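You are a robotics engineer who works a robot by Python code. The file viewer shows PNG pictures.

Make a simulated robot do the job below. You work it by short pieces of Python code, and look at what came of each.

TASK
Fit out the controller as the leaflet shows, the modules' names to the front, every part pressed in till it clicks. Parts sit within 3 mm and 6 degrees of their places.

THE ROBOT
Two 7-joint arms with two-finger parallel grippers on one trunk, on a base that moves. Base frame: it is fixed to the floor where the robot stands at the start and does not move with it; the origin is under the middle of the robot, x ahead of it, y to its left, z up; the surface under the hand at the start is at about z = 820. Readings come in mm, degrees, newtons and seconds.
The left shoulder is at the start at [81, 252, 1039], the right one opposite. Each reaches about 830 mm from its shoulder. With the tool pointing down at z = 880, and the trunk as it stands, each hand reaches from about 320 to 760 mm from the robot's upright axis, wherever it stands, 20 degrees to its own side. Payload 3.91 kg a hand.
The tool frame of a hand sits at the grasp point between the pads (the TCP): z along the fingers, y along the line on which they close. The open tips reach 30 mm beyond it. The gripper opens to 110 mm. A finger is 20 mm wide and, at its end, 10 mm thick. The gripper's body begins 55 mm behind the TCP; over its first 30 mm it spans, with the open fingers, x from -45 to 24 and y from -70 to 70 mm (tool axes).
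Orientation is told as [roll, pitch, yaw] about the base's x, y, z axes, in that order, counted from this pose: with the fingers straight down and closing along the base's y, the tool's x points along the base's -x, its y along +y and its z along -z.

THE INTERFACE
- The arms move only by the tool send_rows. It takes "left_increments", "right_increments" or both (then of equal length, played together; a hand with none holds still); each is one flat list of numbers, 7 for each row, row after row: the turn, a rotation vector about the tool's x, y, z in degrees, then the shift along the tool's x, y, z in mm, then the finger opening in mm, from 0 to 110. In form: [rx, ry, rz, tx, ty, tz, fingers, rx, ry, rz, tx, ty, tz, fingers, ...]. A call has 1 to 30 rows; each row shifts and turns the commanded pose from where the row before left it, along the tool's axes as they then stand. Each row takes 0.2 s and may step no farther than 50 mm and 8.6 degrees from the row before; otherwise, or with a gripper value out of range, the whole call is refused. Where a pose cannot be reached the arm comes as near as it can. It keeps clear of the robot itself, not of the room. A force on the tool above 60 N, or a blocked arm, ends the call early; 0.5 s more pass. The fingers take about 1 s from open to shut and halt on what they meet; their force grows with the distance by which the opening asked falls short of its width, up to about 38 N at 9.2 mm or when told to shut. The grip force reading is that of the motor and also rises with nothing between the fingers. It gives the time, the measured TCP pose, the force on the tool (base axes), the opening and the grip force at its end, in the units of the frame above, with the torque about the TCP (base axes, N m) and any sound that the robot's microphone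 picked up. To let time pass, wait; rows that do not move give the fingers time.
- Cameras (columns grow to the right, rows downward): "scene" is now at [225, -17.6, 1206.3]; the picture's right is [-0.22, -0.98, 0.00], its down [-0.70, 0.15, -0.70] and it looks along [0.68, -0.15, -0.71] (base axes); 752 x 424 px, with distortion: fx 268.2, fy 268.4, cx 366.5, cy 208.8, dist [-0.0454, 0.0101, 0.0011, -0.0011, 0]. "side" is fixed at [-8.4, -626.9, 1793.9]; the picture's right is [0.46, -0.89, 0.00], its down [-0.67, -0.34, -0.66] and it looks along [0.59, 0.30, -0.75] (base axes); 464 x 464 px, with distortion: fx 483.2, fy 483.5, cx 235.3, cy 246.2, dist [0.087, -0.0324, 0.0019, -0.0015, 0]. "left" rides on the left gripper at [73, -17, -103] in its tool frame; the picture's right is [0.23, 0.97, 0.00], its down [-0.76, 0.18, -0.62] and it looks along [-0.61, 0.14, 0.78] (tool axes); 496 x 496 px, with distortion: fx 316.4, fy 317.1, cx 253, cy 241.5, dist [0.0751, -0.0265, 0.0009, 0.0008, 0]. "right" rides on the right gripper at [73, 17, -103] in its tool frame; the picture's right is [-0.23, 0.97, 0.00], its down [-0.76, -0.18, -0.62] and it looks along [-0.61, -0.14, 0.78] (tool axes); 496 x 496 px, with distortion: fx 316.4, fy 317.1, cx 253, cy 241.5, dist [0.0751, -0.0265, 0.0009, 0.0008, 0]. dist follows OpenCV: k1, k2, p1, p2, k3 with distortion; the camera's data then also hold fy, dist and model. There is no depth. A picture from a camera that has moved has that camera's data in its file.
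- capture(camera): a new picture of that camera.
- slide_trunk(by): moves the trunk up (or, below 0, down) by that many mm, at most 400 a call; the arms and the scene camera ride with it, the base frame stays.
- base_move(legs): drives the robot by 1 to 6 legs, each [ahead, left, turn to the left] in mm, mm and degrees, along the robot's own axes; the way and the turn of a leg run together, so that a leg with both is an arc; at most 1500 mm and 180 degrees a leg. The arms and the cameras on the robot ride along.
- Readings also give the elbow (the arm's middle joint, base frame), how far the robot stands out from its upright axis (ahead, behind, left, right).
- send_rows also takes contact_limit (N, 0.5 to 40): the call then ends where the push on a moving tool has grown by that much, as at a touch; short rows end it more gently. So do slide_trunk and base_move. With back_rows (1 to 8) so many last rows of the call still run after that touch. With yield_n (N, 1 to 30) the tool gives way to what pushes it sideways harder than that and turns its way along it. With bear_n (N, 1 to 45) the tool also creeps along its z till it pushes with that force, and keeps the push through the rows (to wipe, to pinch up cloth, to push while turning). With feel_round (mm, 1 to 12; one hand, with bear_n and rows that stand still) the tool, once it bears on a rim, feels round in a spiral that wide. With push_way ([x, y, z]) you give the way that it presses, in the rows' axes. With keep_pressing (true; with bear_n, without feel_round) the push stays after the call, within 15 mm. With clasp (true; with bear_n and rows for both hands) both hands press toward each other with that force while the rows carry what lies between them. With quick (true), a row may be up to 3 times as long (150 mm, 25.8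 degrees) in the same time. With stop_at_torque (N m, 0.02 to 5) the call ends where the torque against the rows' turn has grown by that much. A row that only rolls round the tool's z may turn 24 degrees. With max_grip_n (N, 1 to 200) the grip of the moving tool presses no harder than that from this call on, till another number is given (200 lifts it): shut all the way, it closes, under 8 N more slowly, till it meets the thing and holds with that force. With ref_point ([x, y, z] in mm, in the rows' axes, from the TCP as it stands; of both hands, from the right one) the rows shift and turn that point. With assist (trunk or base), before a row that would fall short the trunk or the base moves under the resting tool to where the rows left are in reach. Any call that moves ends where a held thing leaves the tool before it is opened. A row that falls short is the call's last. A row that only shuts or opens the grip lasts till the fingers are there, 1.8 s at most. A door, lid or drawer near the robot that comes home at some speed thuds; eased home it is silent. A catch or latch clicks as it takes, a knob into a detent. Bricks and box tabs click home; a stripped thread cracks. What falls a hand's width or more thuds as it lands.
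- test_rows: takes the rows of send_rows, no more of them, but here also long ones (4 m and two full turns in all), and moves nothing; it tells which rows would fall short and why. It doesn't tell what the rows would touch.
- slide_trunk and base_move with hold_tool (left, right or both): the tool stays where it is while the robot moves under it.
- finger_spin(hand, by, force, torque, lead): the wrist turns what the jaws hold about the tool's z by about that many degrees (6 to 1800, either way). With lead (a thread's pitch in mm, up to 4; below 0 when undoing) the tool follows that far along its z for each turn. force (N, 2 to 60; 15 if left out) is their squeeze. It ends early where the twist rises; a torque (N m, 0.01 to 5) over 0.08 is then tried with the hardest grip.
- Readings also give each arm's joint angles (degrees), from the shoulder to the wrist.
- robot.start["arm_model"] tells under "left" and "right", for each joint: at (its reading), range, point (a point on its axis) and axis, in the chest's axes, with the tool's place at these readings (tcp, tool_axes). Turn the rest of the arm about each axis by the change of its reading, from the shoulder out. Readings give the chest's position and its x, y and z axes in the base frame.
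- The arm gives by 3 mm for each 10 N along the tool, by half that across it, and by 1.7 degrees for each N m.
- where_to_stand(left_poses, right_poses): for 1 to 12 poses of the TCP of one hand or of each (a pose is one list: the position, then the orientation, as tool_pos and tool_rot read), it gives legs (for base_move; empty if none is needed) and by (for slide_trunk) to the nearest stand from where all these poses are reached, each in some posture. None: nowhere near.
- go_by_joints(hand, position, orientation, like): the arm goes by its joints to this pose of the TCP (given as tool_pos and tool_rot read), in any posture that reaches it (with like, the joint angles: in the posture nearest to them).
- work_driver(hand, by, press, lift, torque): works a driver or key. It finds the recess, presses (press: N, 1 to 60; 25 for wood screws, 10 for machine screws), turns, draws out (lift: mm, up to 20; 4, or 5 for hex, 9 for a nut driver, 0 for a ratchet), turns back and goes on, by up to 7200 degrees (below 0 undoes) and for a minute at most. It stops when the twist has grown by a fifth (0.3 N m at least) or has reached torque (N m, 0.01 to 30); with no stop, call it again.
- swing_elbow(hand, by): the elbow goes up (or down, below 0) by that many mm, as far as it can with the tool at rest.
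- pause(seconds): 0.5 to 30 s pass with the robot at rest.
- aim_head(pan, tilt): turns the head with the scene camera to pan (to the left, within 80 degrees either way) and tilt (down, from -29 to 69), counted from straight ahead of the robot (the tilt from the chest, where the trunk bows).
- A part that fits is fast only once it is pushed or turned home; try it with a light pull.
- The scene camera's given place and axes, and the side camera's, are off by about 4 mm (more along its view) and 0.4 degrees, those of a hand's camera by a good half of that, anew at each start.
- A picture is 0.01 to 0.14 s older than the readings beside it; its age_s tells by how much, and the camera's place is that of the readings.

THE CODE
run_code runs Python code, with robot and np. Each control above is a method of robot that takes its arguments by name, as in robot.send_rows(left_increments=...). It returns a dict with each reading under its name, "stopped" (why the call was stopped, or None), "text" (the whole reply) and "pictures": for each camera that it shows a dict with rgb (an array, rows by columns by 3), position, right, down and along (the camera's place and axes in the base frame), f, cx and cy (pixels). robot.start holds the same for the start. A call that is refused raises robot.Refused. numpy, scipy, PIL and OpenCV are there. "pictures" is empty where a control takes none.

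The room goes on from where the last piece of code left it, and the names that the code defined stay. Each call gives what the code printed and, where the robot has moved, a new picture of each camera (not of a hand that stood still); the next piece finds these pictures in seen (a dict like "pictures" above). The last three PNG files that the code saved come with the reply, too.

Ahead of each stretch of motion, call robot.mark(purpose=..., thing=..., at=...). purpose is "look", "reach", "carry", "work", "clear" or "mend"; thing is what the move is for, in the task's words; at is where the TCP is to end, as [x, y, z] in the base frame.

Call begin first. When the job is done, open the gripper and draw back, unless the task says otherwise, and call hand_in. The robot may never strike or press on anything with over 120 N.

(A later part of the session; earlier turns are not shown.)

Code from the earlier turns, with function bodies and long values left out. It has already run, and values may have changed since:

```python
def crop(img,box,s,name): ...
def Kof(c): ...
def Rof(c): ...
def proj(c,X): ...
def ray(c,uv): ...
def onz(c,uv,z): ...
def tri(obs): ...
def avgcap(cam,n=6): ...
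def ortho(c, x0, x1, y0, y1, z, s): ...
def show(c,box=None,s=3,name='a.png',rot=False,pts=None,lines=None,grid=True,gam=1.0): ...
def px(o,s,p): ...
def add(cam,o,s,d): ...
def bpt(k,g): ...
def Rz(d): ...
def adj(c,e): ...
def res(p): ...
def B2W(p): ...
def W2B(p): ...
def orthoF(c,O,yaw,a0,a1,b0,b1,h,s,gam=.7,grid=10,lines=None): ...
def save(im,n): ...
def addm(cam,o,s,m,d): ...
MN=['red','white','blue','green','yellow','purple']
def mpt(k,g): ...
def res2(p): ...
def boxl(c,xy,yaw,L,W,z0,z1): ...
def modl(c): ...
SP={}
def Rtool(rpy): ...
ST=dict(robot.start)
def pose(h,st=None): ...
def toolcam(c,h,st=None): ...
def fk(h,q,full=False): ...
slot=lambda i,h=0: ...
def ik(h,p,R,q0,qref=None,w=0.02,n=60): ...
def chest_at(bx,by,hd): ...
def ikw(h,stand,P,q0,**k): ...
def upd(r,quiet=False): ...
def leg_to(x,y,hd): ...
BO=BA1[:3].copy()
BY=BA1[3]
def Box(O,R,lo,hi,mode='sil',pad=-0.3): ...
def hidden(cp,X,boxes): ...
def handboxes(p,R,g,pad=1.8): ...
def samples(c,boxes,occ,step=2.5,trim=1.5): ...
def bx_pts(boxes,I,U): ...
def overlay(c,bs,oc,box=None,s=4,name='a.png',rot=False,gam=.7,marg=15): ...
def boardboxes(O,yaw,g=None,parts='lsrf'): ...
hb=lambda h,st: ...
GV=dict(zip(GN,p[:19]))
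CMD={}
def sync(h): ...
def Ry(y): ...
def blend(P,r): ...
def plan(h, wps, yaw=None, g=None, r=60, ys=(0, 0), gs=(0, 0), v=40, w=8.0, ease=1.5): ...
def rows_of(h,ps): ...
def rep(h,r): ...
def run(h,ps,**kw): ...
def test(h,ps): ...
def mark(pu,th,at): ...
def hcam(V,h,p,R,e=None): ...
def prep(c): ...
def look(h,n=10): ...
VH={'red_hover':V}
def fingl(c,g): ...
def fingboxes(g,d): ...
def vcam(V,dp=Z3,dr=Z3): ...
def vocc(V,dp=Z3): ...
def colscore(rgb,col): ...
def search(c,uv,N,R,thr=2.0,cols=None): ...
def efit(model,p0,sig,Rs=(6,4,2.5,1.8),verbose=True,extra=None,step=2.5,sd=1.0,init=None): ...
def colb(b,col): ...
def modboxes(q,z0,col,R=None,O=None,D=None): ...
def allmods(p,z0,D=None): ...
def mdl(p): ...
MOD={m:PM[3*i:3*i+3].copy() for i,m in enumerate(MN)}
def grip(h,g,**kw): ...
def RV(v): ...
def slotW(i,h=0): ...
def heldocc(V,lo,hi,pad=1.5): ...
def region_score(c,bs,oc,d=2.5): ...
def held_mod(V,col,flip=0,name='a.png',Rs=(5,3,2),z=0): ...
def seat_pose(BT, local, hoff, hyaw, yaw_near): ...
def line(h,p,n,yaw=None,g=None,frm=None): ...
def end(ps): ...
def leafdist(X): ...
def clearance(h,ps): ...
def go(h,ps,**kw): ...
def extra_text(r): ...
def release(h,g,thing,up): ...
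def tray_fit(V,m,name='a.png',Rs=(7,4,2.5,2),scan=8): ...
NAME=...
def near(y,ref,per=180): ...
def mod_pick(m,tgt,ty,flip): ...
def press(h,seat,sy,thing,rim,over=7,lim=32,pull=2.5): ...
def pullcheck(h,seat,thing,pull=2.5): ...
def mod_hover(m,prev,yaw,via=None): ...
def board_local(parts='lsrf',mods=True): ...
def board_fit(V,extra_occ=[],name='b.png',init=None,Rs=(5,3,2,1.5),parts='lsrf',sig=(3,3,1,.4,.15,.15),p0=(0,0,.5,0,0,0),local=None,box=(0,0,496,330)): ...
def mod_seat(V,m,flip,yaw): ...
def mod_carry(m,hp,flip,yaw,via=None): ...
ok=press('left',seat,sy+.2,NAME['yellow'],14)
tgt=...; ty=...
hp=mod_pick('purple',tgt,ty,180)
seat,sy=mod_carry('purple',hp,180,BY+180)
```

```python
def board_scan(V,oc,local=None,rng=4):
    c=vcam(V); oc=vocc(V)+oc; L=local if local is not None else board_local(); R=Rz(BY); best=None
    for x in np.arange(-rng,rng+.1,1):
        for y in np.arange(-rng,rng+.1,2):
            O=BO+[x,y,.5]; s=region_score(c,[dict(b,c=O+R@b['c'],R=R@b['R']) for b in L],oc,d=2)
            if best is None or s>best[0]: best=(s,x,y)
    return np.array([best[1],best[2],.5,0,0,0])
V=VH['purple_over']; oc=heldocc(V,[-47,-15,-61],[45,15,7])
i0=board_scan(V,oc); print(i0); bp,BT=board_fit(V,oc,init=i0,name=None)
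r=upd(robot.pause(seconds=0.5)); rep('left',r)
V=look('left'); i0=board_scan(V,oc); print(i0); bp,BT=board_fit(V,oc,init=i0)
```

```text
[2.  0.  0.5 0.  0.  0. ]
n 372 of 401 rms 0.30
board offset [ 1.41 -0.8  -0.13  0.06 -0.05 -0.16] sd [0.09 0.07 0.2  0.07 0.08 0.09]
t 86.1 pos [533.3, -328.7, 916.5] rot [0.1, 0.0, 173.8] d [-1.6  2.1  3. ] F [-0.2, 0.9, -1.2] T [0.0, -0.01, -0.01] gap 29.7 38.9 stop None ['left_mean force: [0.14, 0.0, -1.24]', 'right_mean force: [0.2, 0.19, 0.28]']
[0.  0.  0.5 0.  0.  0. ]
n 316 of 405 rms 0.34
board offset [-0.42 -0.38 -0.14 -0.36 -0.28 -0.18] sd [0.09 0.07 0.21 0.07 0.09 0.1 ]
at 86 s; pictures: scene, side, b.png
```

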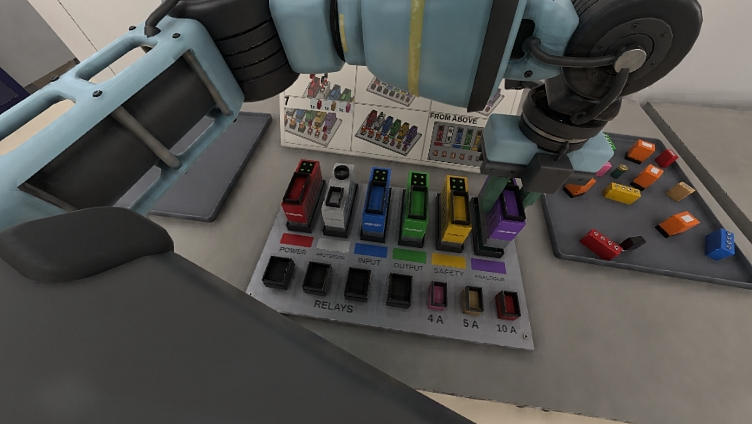

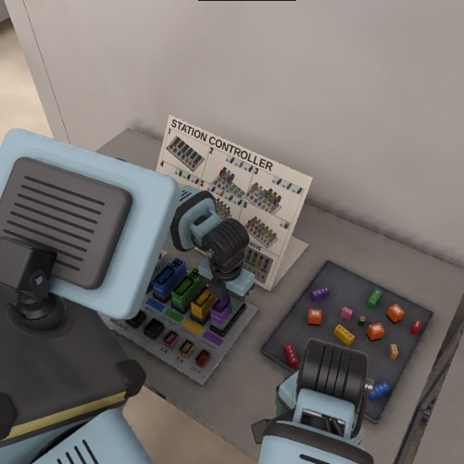

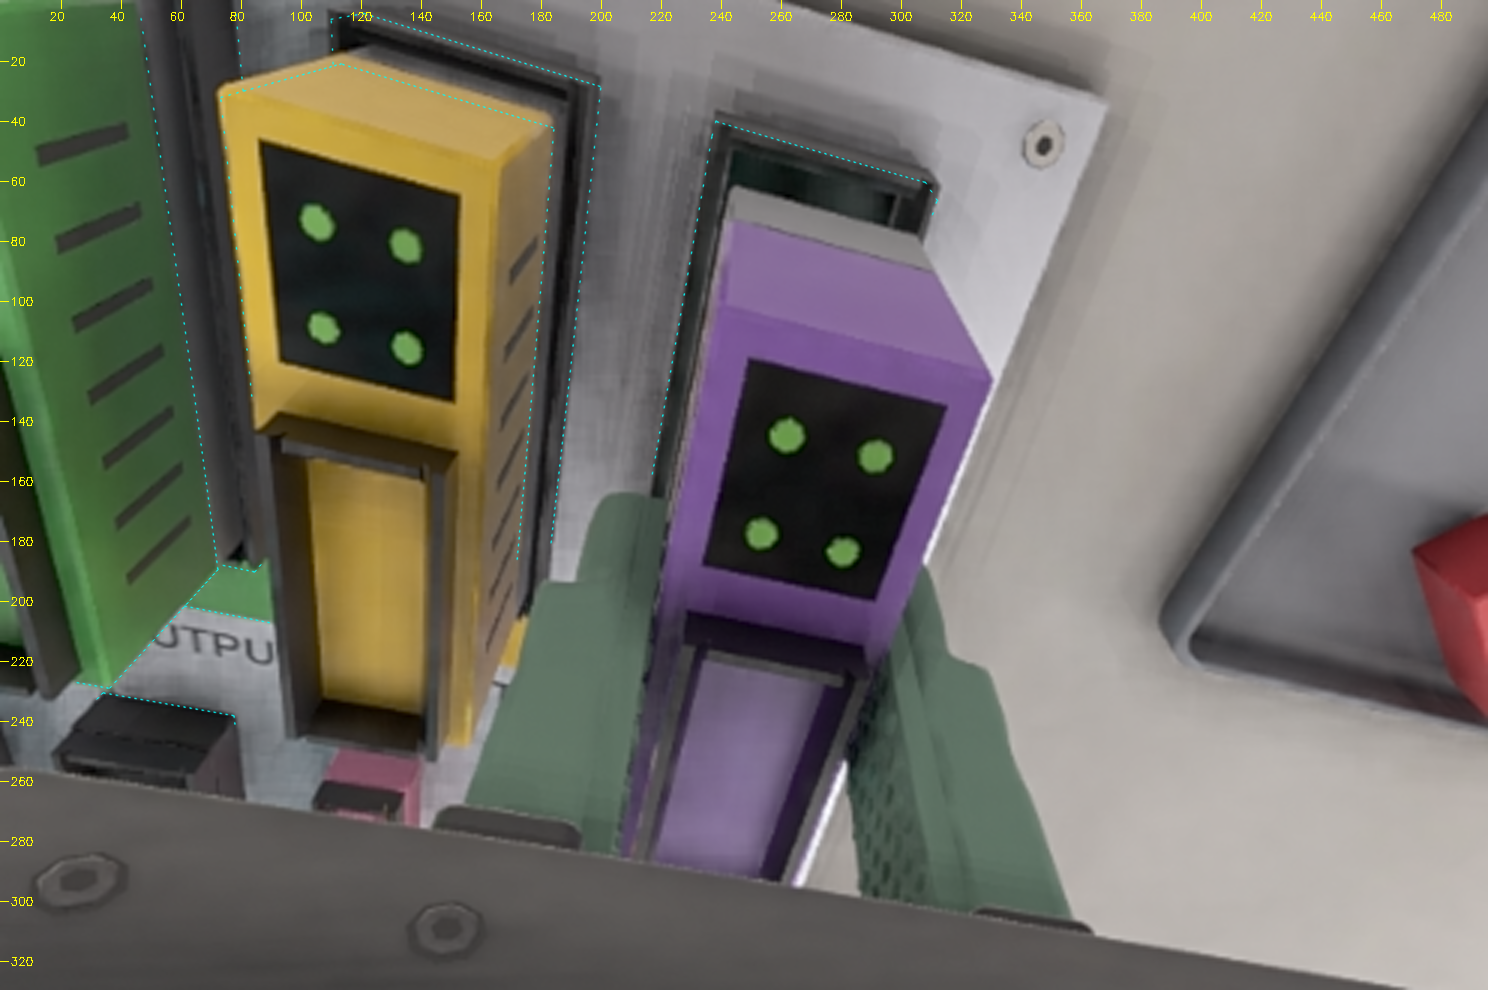

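```python
def inliers(M,R=1.0):
    s=0
    for c,bs,oc in M:
        I,U,uv,N=samples(c,bs,oc,2.5)
        if len(I)==0: continue
        cen=proj(c,[b['c'] for b in bs])[I]; N=N*np.sign(((uv-cen)*N).sum(1)+1e-9)[:,None]
        m,ok,w=search(c,uv,N,1.5,cols=[bs[i].get('col') for i in I]); e=np.linalg.norm(m-uv,axis=1)
        s+=(ok*w*np.exp(-.5*(e/.6)**2)).sum()
    return s
def board_fit(V,extra_occ=[],name='b.png',parts='lsrf',sig=(3,3,1.5,.4,.15,.15),p0=None,local=None,box=(0,0,496,330),starts=None,s=3):
    c=vcam(V); oc=vocc(V)+extra_occ; L=local if local is not None else board_local(parts); piv=np.r_[W2B(V['cmd']['p'])[:2],0]
    p0=np.array([0,0,.5,0,0,0] if p0 is None else p0,float)
    def mdl(p):
        R=RV([p[4],p[5],0])@Rz(BY+p[3]); O=B2W(piv)+p[:3]-R@piv; mdl.T=(O,R)
        return [(c,[dict(b,c=O+R@b['c'],R=R@b['R']) for b in L],oc)]
    C=[]
    for d in starts or [(0,0,0),(2,0,0),(-2,0,0),(0,2,0),(0,-2,0)]:
        p=efit(mdl,p0,sig,Rs=(6,4,2.5,1.5),init=p0+np.r_[d,0,0,0],verbose=False,step=3.5); C.append((inliers(mdl(p)),p))
    C.sort(key=lambda x:-x[0]); print([(round(a),np.round(b[:3],1).tolist()) for a,b in C])
    p=efit(mdl,p0,sig,Rs=(1.8,1.5),init=C[0][1]); print('board offset',p,'sd',efit.sd); M=mdl(p)
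    if name: overlay(*M[0],box=box,s=s,name=name)
    return p,mdl.T
bp,BT=board_fit(V,oc)
hp=np.array([-.75,0,.2,0,.6,0]); hoff=hp[:3]+RV(hp[3:]*[0,.3,1])@[0,0,-60]
seat,sy=seat_pose(BT,[GV['sa'],-140,1.0],hoff,0,BY+180); seat+=[-.4,.3,.5]; print(seat,sy)
if abs(bp[0]-1.4)<.5: ok=press('left',seat,sy,NAME['purple'],14); print(ok)
```

```text
[(230, [1.4, -0.8, 0.1]), (230, [1.3, -0.8, 0.1]), (229, [1.3, -0.8, 0.1]), (220, [1.1, -0.7, 0.1]), (195, [-0.6, -0.4, -0.5])]
n 368 of 400 rms 0.30
board offset [ 1.36 -0.77  0.05  0.09 -0.07 -0.17] sd [0.09 0.07 0.2  0.07 0.08 0.09]
[ 536.59 -330.32  887.85] 173.7916503223194
t 88.3 pos [534.8, -330.7, 890.4] rot [0.2, -0.1, 173.8] d [-1.8 -0.4  9.5] F [1.4, 1.2, 14.9] T [0.13, 0.1, -0.03] gap 29.7 38.3 stop None ['left_mean force: [0.46, 1.12, 14.61]', 'right_mean force: [0.23, -0.01, -0.18]', 'heard: snap']
t 89.2 pos [534.9, -330.8, 890.4] rot [0.1, -0.1, 173.8] d [-1.7 -0.5  0. ] F [-0.6, -0.3, -5.5] T [-0.01, 0.01, 0.0] gap 29.7 38.3 stop None ['left_mean force: [-0.29, 0.11, -4.2]', 'right_mean force: [0.19, 0.0, -0.24]']
True
at 89 s; pictures: scene, left, side, b.png
```

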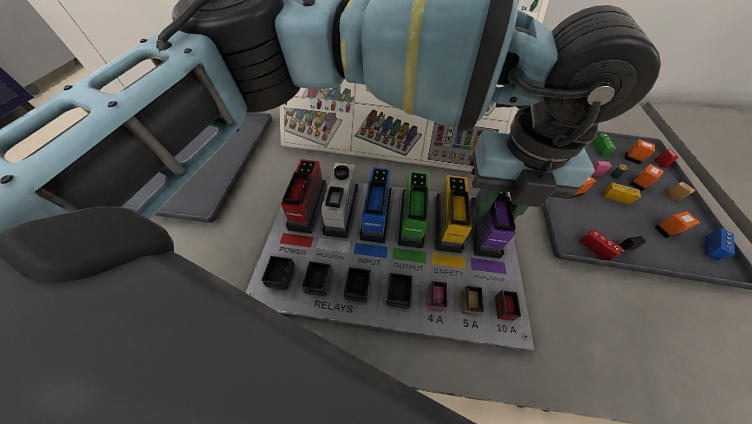

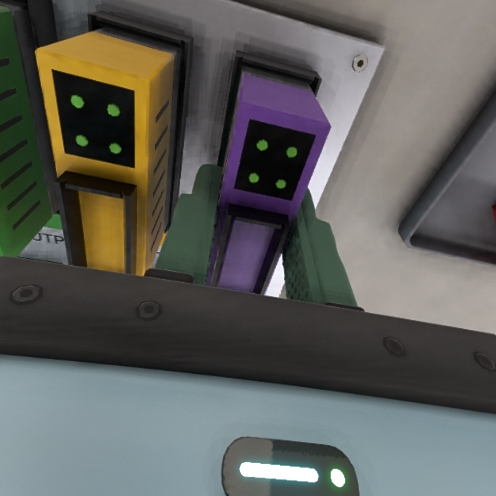

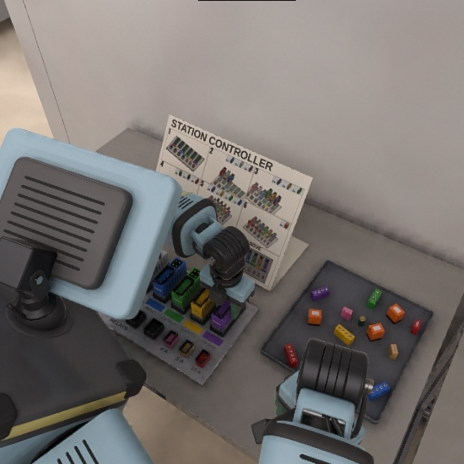

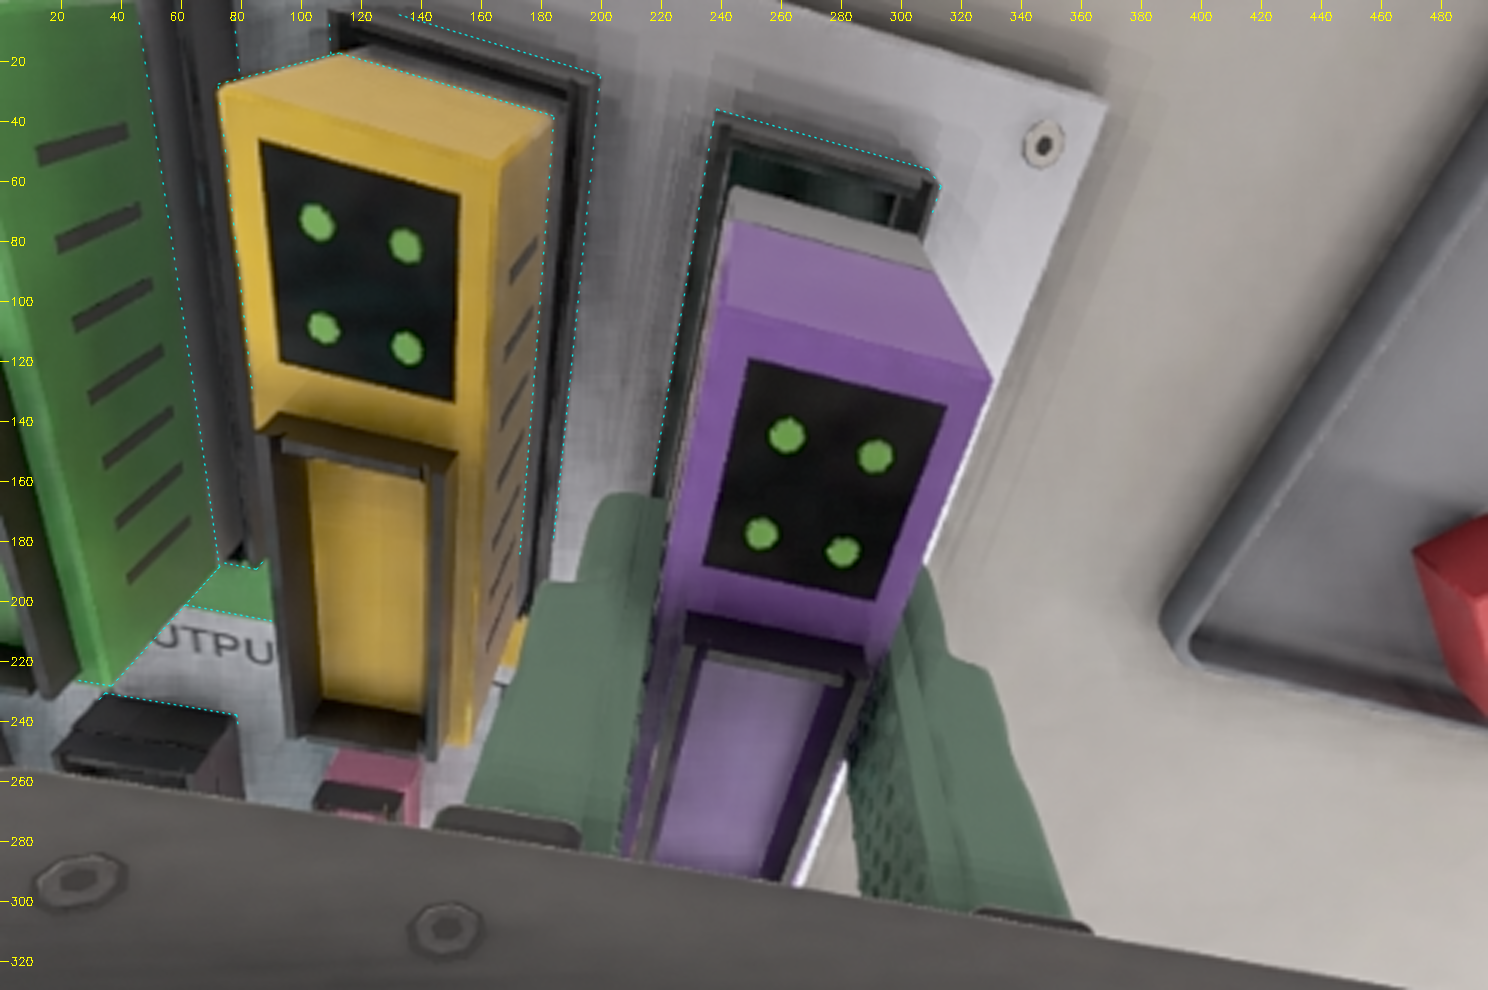

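```python
# module poses in each stored view
MV=[]
for key,m in [('white_hover','white'),('blue_hover','blue'),('green_hover','green'),('yellow_hover','yellow'),('purple_hover','purple')]:
    V=VH[key]; c=vcam(V); oc=vocc(V)
    f=lambda p:[(c,modboxes(MOD[m]+p[[0,1,3]],823.3+p[2],m),oc)]
    p=efit(f,np.zeros(4),[4,4,.7,2],Rs=(7,4,2.5,2),verbose=False); MV.append((key,m,c,oc,np.r_[MOD[m][:2]+p[:2],823.3+p[2]],Rz(MOD[m][2]+p[3])))
for key,n,i0 in [('white_over',1,[-1.1,-.4,0]),('blue_over',2,[.3,-.9,1.4]),('green_over',3,[-1,-1,.7]),('yellow_over',4,[-.2,-.3,1.1]),('purple_over',5,[1.4,-.8,0])]:
    SEATED=MN[:n]; V=VH[key]; oc=heldocc(V,[-47,-15,-61],[45,15,7]); bp,(O,R)=board_fit(V,oc,name=None,starts=[i0])
    MV.append((key,MN[n-1],vcam(V),vocc(V)+oc,O+R@[GV['sa'],(2.5-(n-1))*56,1],R))
SEATED=MN[:]
def orthoM(v,h,s=9):
    key,m,c,oc,O,R=v; return orthoF(c,O,np.degrees(np.arctan2(R[1,0],R[0,0])),-55,50,-20,20,h,s,grid=5)
save(np.hstack([orthoM(MV[0],60),orthoM(MV[6],60),orthoM(MV[0],68),orthoM(MV[6],68)]),'a.png')
save(np.hstack([orthoM(MV[3],60),orthoM(MV[8],60),orthoM(MV[3],68),orthoM(MV[8],68)]),'b.png')
SG=[]
for sel,init in [([1,2,3,4,5,7,8,9],[-14,52,22,8]),([0,6],[-23,26,18,8])]:
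    def mdl(p): return [(MV[i][2],[colb(Box(MV[i][4],MV[i][5],[p[0]-p[1]/2,-p[2]/2,60],[p[0]+p[1]/2,p[2]/2,60+p[3]]),'black')],MV[i][3]) for i in sel]
    p=efit(mdl,init,[3,3,2,2],Rs=(6,4,2.5,1.5)); print(p,efit.sd); SG.append(p)
```

```text
[(448, [-1.1, -0.4, -0.3])]
n 652 of 676 rms 0.34
board offset [-1.14 -0.41 -0.35  0.31 -0.06  0.13] sd [0.05 0.04 0.17 0.03 0.08 0.09]
[(563, [0.3, -0.9, 1.5])]
n 777 of 816 rms 0.32
board offset [ 0.32 -0.93  1.47  0.39  0.31 -0.12] sd [0.05 0.03 0.1  0.03 0.05 0.07]
[(437, [-1.0, -1.0, 0.8])]
n 582 of 666 rms 0.26
board offset [-1.05 -0.98  0.74  0.28  0.15 -0.13] sd [0.05 0.04 0.08 0.03 0.06 0.08]
[(272, [-0.2, -0.3, 1.2])]
n 444 of 479 rms 0.30
board offset [-0.24 -0.29  1.16  0.16  0.14  0.07] sd [0.06 0.04 0.11 0.05 0.08 0.1 ]
[(233, [1.4, -0.8, -0.2])]
n 373 of 401 rms 0.30
board offset [ 1.41 -0.79 -0.15  0.06 -0.05 -0.16] sd [0.09 0.07 0.2  0.07 0.08 0.09]
n 707 of 814 rms 0.42
[-15.26  49.15  22.78   9.16] [0.08 0.16 0.08 0.15]
n 125 of 125 rms 0.39
[-24.01  28.15  19.     8.5 ] [0.18 0.35 0.18 0.34]
at 89 s; pictures: a.png, b.png
```

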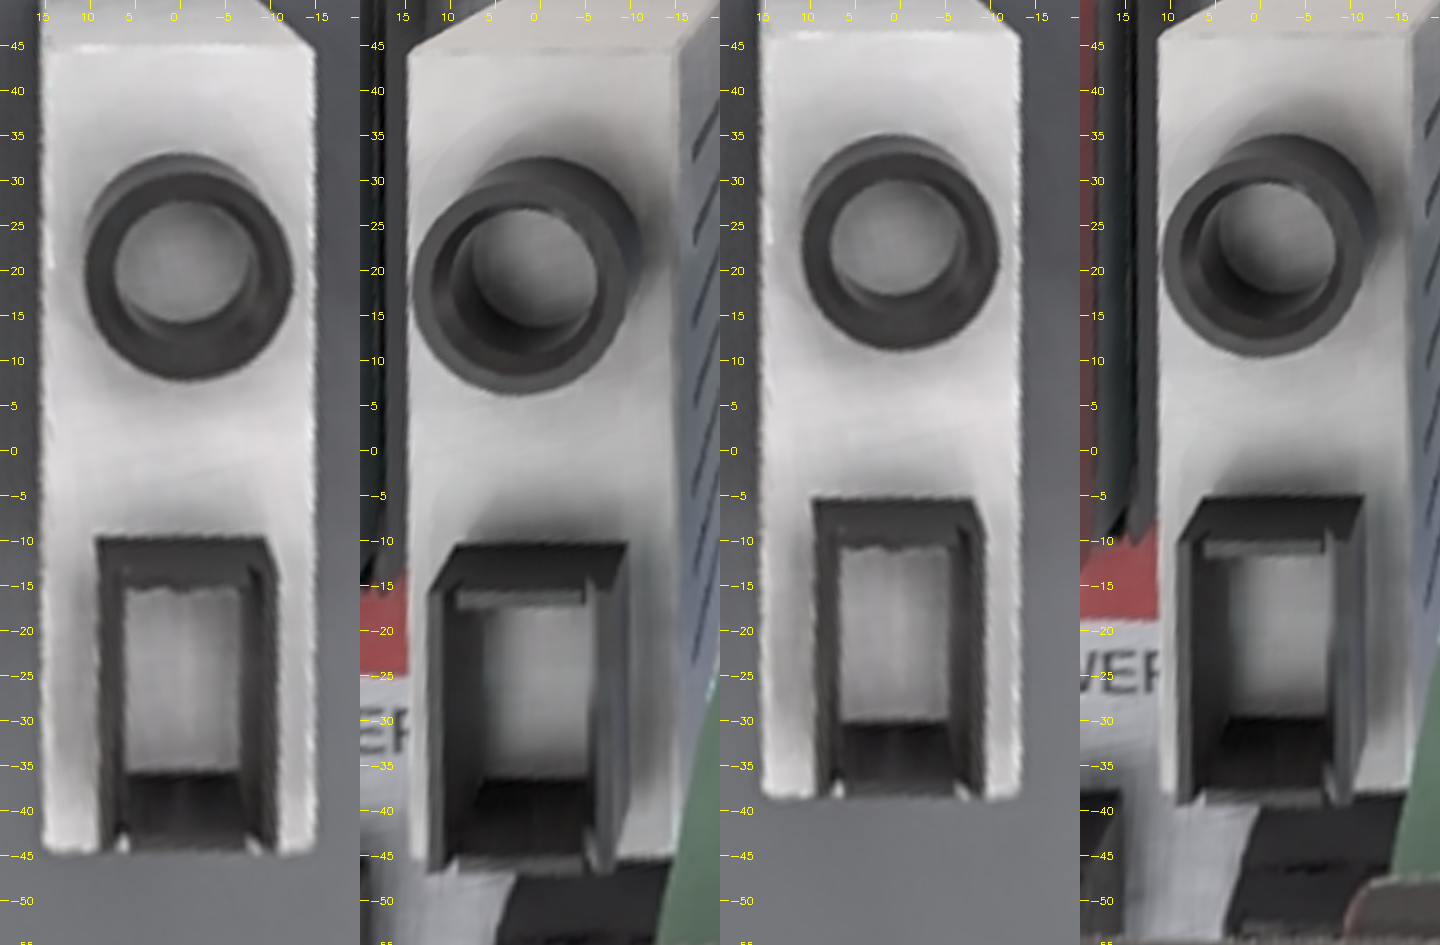

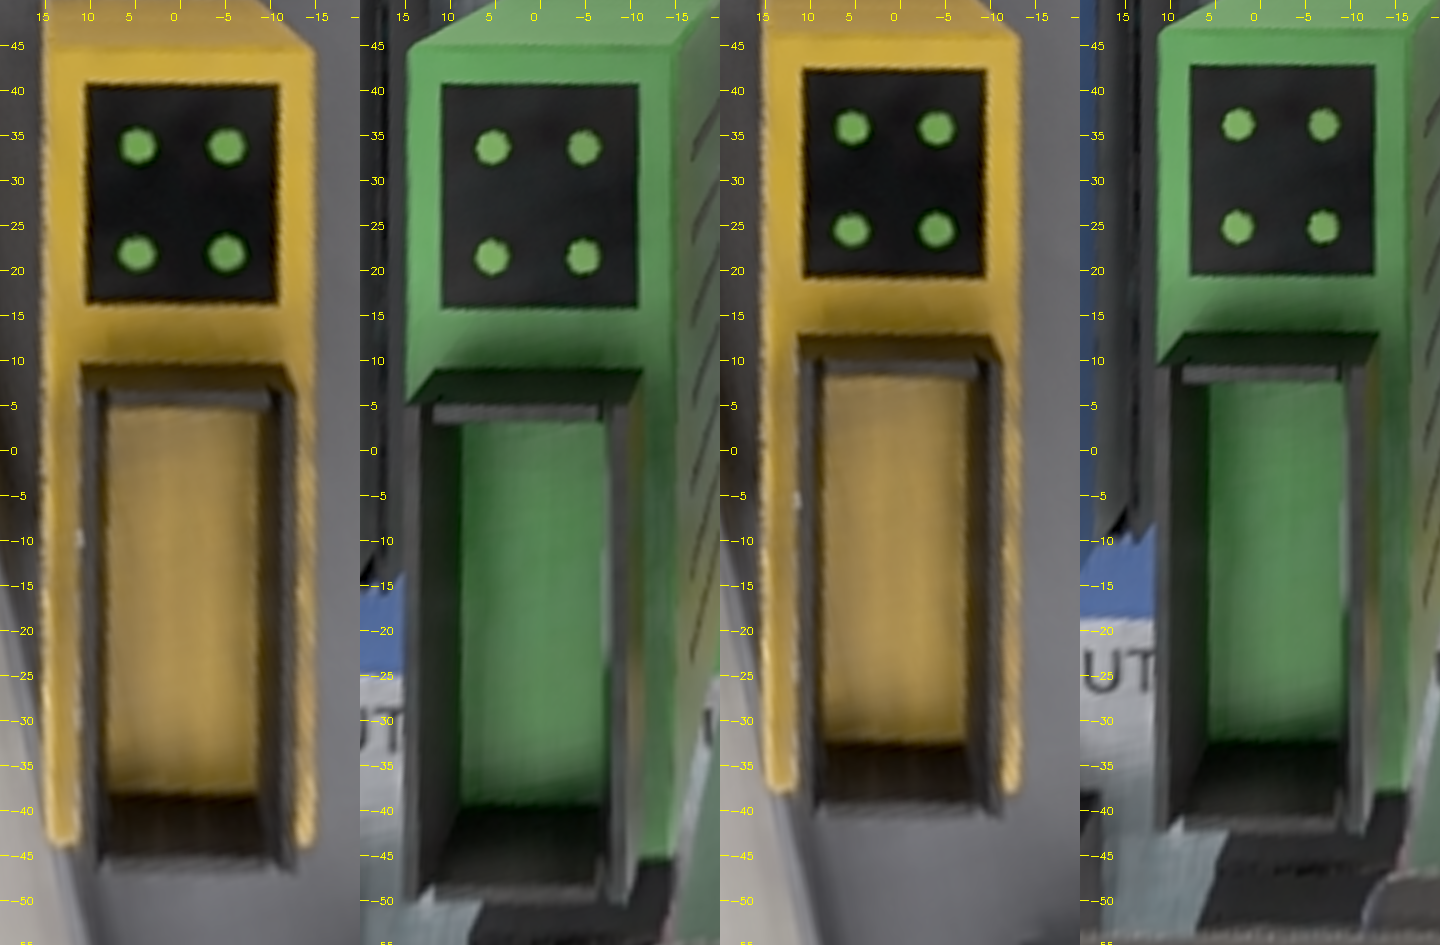

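```python
release('left',41,NAME['purple'],960)
p0=CMD['left']['p']; pk=np.array([560,130,1000.])
mark('clear',NAME['purple'],pk)
ps=plan('left',[np.r_[p0[:2],985],pk],g=80,r=[(45,90)],gs=(70,0))
r=go('left',ps)
PY=dict(p_red=42.5,chip=98,batt=0,p_blue=-37,p_green=-6,p_yellow=70,p_purple=-44,rA=52,rB=-50,rC=-72,rD=-72,f_pink=87,f_tan=25,f_red=-5)
def sock(k):
    if k.startswith('p_'): return np.array([GV['sa']-16,(2.5-MN.index(k[2:]))*56,61])
    if k=='chip': return np.array([GV['sa']-24,84,61])
    if k=='batt': return np.array([GV['sa']+22,84,61])
    if k[0]=='R': return np.array([-72,145-54*int(k[1]),12])
    if k[0]=='f': return np.array([-72,-66-44*['f_pink','f_tan','f_red'].index(k),12])
for stand in [(30,-290,20),(50,-300,15),(40,-330,20),(60,-290,25)]:
    print(stand); q=np.array(ST['right_joint angles'])
    for n,P in [(k,list(SP[k][:2])+[865,0]) for k in ['p_red','p_blue','p_green','f_red']]+[('f_red up',list(SP['f_red'][:2])+[960,0])]+[(k,list(B2W(sock(k)+[0,0,z]))+[-6]) for k,z in [('f_red',40),('f_red',120),('p_purple',80),('batt',80),('p_red',80),('R0',50),('R0',110)]]:
        q0=q.copy(); q0[6]=0
        q,e,el=ikw('right',stand,P,q0); print('  ',n,q.round(0),round(e,1),el.round(0),(Rz(-stand[2])[:2,:2]@(np.array(P[:2])-stand[:2])).round(0))
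```

```text
t 89.8 pos [536.8, -328.8, 892.6] rot [0.1, -0.1, 173.9] d [0.2 1.5 2.2] F [-0.3, -0.3, 0.4] T [0.01, 0.0, -0.01] gap 40.5 0.1 stop None ['left_mean force: [-0.22, -0.3, -2.13]', 'right_mean force: [0.17, -0.02, 0.09]']
15 rows; leaflet clearance 70 ; every row is in reach
t 93.7 pos [558.3, 130.6, 1000.8] rot [0.1, 0.3, 173.7] d [-1.7  0.6  0.8] F [0.1, 0.1, -0.6] T [-0.02, 0.06, -0.01] gap 79.6 0.2 stop None []
[137.1, 87.9, -69.9, 131.1, -66.5, 113.9, 66.2]
(30, -290, 20)
   p_red [ 11. 114.  15. 132. 101. -69.  67.] 0.0 [ 373. -754. 1159.] [ 381. -361.]
   p_blue [ 65. 116. -47. 119. 104. -69.  29.] 0.0 [ 254. -805. 1157.] [ 324. -542.]
   p_green [115.  65. -73.  69.  83. -97.  24.] 0.0 [ 450. -713. 1022.] [ 557. -551.]
   f_red [109.  76. -67.  69.  84. -97.  12.] 0.0 [ 403. -758. 1023.] [ 489. -638.]
   f_red up [ 132.   73.  -80.   65.   85. -107.   11.] 0.0 [ 414. -749. 1062.] [ 489. -638.]
   f_red [129.  48. -89. 139.  96. -91. 118.] 0.0 [ 501. -627. 1062.] [ 348. -170.]
   f_red [139.  47. -83. 135. 111. -95. 116.] 0.0 [ 494. -626. 1109.] [ 348. -170.]
   p_purple [139.  48. -87. 117. 106. -98.  96.] 0.0 [ 493. -631. 1106.] [ 448. -204.]
   batt [137.   8. -90.  69. 101. -97.  87.] 0.0 [ 505. -405. 1115.] [581. -20.]
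   p_red [136.  -2. -89.  59. 101. -97.  88.] 0.0 [ 482. -347. 1113.] [572.  47.]
   R0 [130.  -3. -90.  79.  96. -90. 109.] 0.0 [ 486. -340. 1073.] [481.  98.]
   R0 [136.  -4. -88.  77. 102. -94. 107.] 0.0 [ 478. -340. 1113.] [481.  98.]
(50, -300, 15)
   p_red [ -3. 120.  31. 132. 102. -67.  71.] 0.0 [ 392. -760. 1168.] [ 394. -311.]
   p_blue [ -18.   79.   59.  122.   88. -100.   37.] 0.0 [ 261. -848. 1003.] [ 354. -497.]
   p_green [-30. 126.  47.  71. 112. -76.  24.] 0.0 [ 456. -716. 1117.] [ 586. -486.]
   f_red [-19. 116.  36.  73. 111. -76.  14.] 0.0 [ 409. -766. 1117.] [ 526. -578.]
   f_red up [ -9. 119.  34.  69. 114. -87.  12.] 0.0 [ 402. -758. 1154.] [ 526. -578.]
   f_red [-31. 145.  71. 137. 102. -73. 117.] 0.0 [ 495. -617. 1152.] [ 345. -124.]
   f_red [-19. 144.  75. 133. 118. -77. 110.] 0.0 [ 464. -630. 1205.] [ 345. -124.]
   p_purple [-23. 143.  72. 115. 115. -82.  92.] 0.0 [ 475. -632. 1185.] [ 447. -149.]
   batt [-38. 147.  83.  81. 109. -88.  94.] 243.6 [ 507. -600. 1128.] [564.  46.]
   p_red [-38. 147.  84.  81. 109. -87. 102.] 305.7 [ 507. -600. 1128.] [549. 112.]
   R0 [-44. 147.  84.  98. 101. -81. 122.] 314.4 [ 515. -598. 1097.] [453. 154.]
   R0 [-37. 147.  85.  96. 109. -82. 119.] 308.4 [ 505. -601. 1135.] [453. 154.]
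(40, -330, 20)
   p_red [  0. 119.  27. 133. 102. -67.  75.] 0.0 [ 410. -767. 1168.] [ 385. -320.]
   p_blue [ -26.   75.   68.  125.   88. -101.   41.] 0.0 [ 272. -863.  999.] [ 329. -501.]
   p_green [-25. 122.  42.  75. 111. -76.  28.] 0.0 [ 463. -733. 1121.] [ 561. -510.]
   f_red [-10. 111.  28.  77. 109. -77.  18.] 0.0 [ 413. -787. 1117.] [ 494. -597.]
   f_red up [  1. 116.  25.  74. 114. -87.  16.] 0.0 [ 405. -779. 1156.] [ 494. -597.]
   f_red [-31. 144.  70. 136. 102. -73. 120.] 0.0 [ 509. -612. 1153.] [ 352. -129.]
   f_red [-19. 143.  74. 132. 117. -77. 113.] 0.0 [ 480. -627. 1204.] [ 352. -129.]
   p_purple [-22. 141.  70. 114. 115. -82.  95.] 0.0 [ 488. -634. 1186.] [ 452. -163.]
   batt [-39. 147.  83.  77. 108. -89.  94.] 233.2 [ 523. -589. 1125.] [586.  21.]
   p_red [-39. 147.  84.  77. 108. -88. 101.] 298.2 [ 523. -589. 1124.] [576.  88.]
   R0 [-45. 147.  83.  94. 101. -82. 121.] 307.8 [ 530. -586. 1094.] [485. 139.]
   R0 [-38. 147.  85.  92. 108. -83. 118.] 303.0 [ 521. -589. 1129.] [485. 139.]
(60, -290, 25)
   p_red [ 42. 110. -15. 141.  99. -71.  70.] 0.0 [ 386. -764. 1150.] [ 321. -380.]
   p_blue [ 81. 126. -65. 126. 104. -68.  27.] 0.0 [ 252. -792. 1166.] [ 249. -556.]
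   p_green [ 99.  78. -58.  83.  84. -98.  28.] 0.0 [ 459. -736. 1016.] [ 479. -585.]
   f_red [ 73.  91. -38.  81.  91. -92.  15.] 0.0 [ 404. -775. 1046.] [ 405. -666.]
   f_red up [ 100.   87.  -45.   78.   84. -111.   14.] 0.0 [ 422. -765. 1043.] [ 405. -666.]
   f_red [128.  52. -87. 144.  97. -91. 127.] 27.9 [ 550. -609. 1060.] [ 305. -187.]
   f_red [140.  51. -79. 144. 115. -95. 126.] 0.0 [ 543. -609. 1109.] [ 305. -187.]
   p_purple [139.  56. -84. 127. 108. -99. 104.] 0.0 [ 535. -631. 1098.] [ 401. -229.]
   batt [138.  18. -90.  83. 103. -96.  97.] 0.0 [ 558. -415. 1119.] [550. -58.]
   p_red [138.   7. -89.  74. 103. -96.  99.] 0.0 [ 539. -356. 1120.] [547.  10.]
   R0 [130.   3. -91.  90.  97. -89. 118.] 0.0 [ 535. -330. 1078.] [460.  69.]
   R0 [137.   2. -89.  87. 103. -93. 116.] 0.0 [ 528. -331. 1118.] [460.  69.]
at 94 s; pictures: scene, left, side
```

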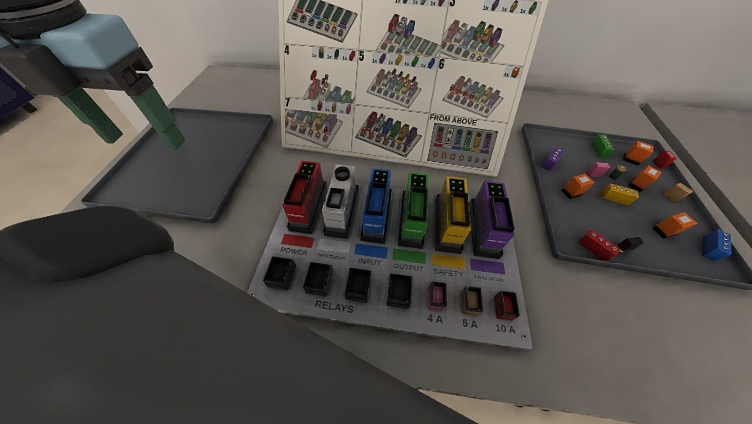

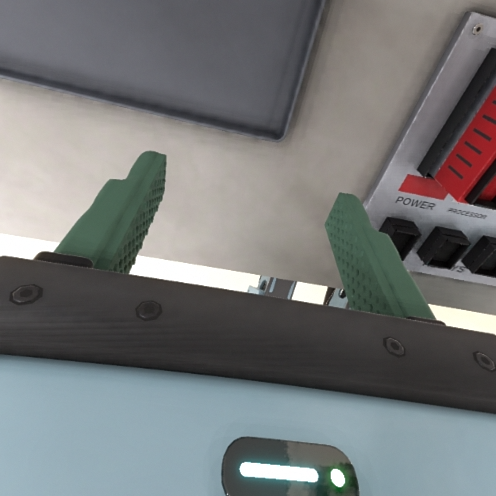

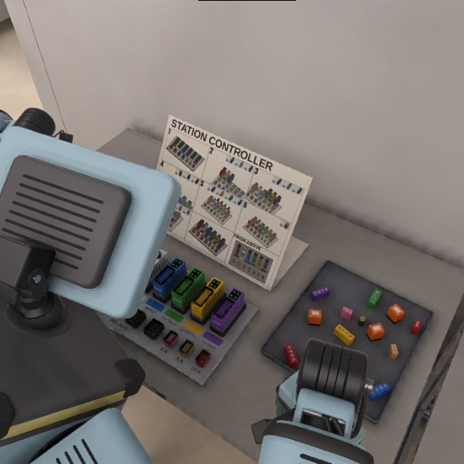

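```python
print(ST['robot x, y, heading'],ST['chest position'],ST['right_tool_pos'],ST['right_tool_rot'],ST['right_joint angles'])
sync('right')
cur=np.array([101.,-100,-24])
def emu(P,stand):
    xy=cur[:2]+Rz(cur[2]-stand[2])[:2,:2]@(np.array(P[:2])-stand[:2]); return np.r_[xy,P[2]],P[3]+cur[2]-stand[2]
def seq(keys):
    L=[]
    for k,s,yw in keys:
        a=SP[k]; b=B2W(sock(s)); 
        L+=[[a[0],a[1],930,yw],[a[0],a[1],862,yw],[a[0],a[1],960,yw],[b[0],b[1],965,-6.3],[b[0],b[1],b[2]+38,-6.3],[b[0],b[1],965,-6.3]]
    return L
def emutest(keys,stand):
    ps=[]
    for P in seq(keys):
        p,y=emu(P,stand); ps.append((p,Ry(y),40,y))
    t=robot.test_rows(right_increments=rows_of('right',ps)); return t['text'][:600]
for stand in [(30,-290,20),(20,-270,18),(40,-270,20)]:
    print(stand)
    for keys in [[('p_red','p_red',42),('batt','batt',0)],[('p_green','p_green',-6),('rA','R0',52)],[('f_red','f_red',-5),('f_tan','f_tan',25)]]:
        print('  ',emutest(keys,np.array(stand,float)))
    PP=[[741,-618,865,-5],[708,-722,870,0],[708,-722,950,0],[511,-498,865,42]]+[list(B2W(sock(k)+[0,0,z]))+[-6] for k,z in [('f_red',40),('f_red',120),('batt',80),('p_red',80),('R0',50),('R0',110)]]
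    print('  ',robot.where_to_stand(right_poses=[[float(x) for x in emu(P,np.array(stand,float))[0]]+[0,0,float(emu(P,np.array(stand,float))[1])] for P in PP])['text'])
```

```text
[105.4, -100.6, -24.2] [160.8, -126.9, 1046.4] [273.5, -609.4, 1085.5] [0.0, 0.1, -23.9] [36.9, 118.0, 23.9, 114.6, 127.2, -100.1, 33.3]
(30, -290, 20)
   right hand would fall short: row 4, 5, 6, 7, 10, 11, 12 (row 4: joint 2 at its end (1 is at the shoulder); short by 196.0 mm and 20.0 degrees; another posture of the arm reaches the last pose; with assist the robot looks for a place from which the rows are in reach)
   right hand would fall short: row 4, 5, 6, 10, 11, 12 (row 4: joint 2 at its end (1 is at the shoulder); short by 31.0 mm and 0.0 degrees; another posture of the arm reaches the last pose; with assist the robot looks for a place from which the rows are in reach)
   every row is in reach
   legs: [[0.0, -75.0, 0.0], [0.0, 0.0, 15.0]]
by: 100.0
(20, -270, 18)
   right hand would fall short: row 4, 5, 6, 7, 10, 11, 12 (row 4: joint 2 at its end (1 is at the shoulder); short by 194.0 mm and 20.0 degrees; another posture of the arm reaches the last pose; with assist the robot looks for a place from which the rows are in reach)
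   right hand would fall short: row 4, 5, 6, 10, 11, 12 (row 4: joint 2 at its end (1 is at the shoulder); short by 31.0 mm and 0.0 degrees; another posture of the arm reaches the last pose; with assist the robot looks for a place from which the rows are in reach)
   every row is in reach
   legs: [[75.0, -75.0, 0.0]]
by: 100.0
(40, -270, 20)
   right hand would fall short: row 4, 5, 6, 7, 10, 11, 12 (row 4: joint 2 at its end (1 is at the shoulder); short by 175.0 mm and 18.0 degrees; another posture of the arm reaches the last pose; with assist the robot looks for a place from which the rows are in reach)
   right hand would fall short: row 4, 5, 6, 10, 11, 12 (row 4: joint 2 at its end (1 is at the shoulder); short by 7.0 mm and 0.0 degrees; another posture of the arm reaches the last pose; with assist the robot looks for a place from which the rows are in reach)
   every row is in reach
   legs: []
by: 0.0
at 94 s; pictures: scene, side
```

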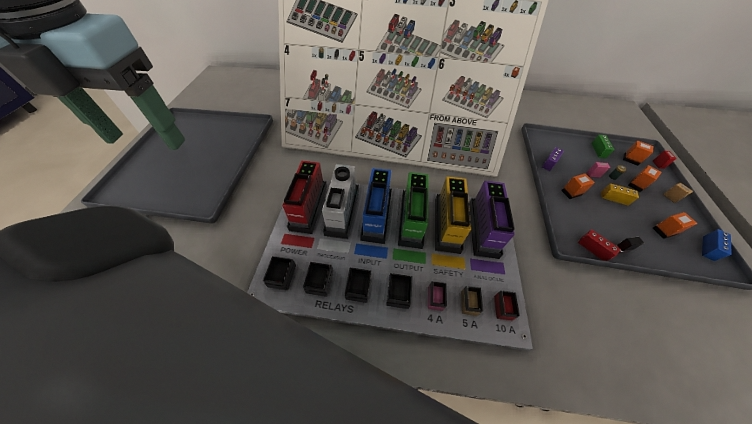

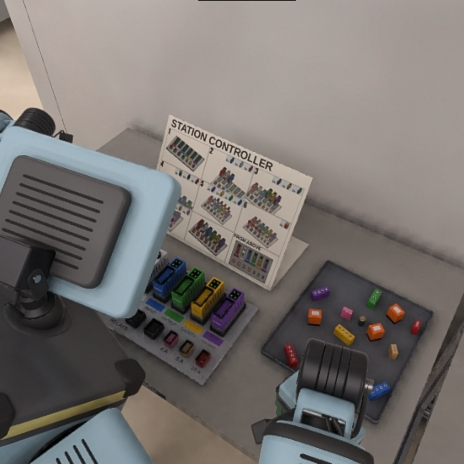

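```python
mark('reach','red plug (stand for the small parts)',[518,-516,1085])
ST['robot x, y, heading']=[103,-100.4,-24.1]
r=upd(robot.base_move(legs=[leg_to(42,-268,20)])); print(r['text'])
r=upd(robot.aim_head(pan=-35,tilt=50)); print(r['head pan, tilt'])
sync('right'); sync('left')
S2={k:prep(avgcap(k,n)) for k,n in [('right',10),('scene',3),('side',3)]}; ST2=dict(ST)
show(S2['right'],(0,0,496,330),3,'a.png',gam=.7);
```

```text
clock: 96.3
left_tool_pos: [206.1, 219.3, 1001.2]
left_tool_rot: [0.1, 0.2, -141.6]
left_wrist_force: [0.4, -0.3, -0.4]
left_wrist_torque: [-0.06, -0.02, 0.04]
left_finger_gap: 79.6
left_grip_force: 0.1
left_joint angles: [137.1, 87.9, -69.9, 131.1, -66.5, 114.0, 66.2]
left_elbow: [-47.4, 325.5, 1055.3]
right_tool_pos: [522.1, -508.6, 1085.9]
right_tool_rot: [0.0, 0.0, 20.5]
right_wrist_force: [0.0, 1.3, 0.7]
right_wrist_torque: [-0.02, 0.03, 0.01]
right_finger_gap: 110.0
right_grip_force: 0.0
right_joint angles: [36.9, 118.0, 23.9, 114.6, 127.2, -100.1, 33.3]
right_elbow: [327.4, -736.5, 1201.2]
trunk travel left (down, up): [-296.0, 218.0]
robot x, y, heading: [44.4, -266.1, 20.6]
stands out: [419.0, 316.0, 652.0, 619.0]
chest position: [104.2, -242.8, 1045.3]
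chest axes: [[0.7782, 0.2906, -0.5568], [-0.3502, 0.9367, -0.0005], [0.5214, 0.1954, 0.8307]]
head pan, tilt: [26.5, 54.2]
[-35.1, 50.0]
at 98 s; pictures: scene, right, left, side, a.png
```

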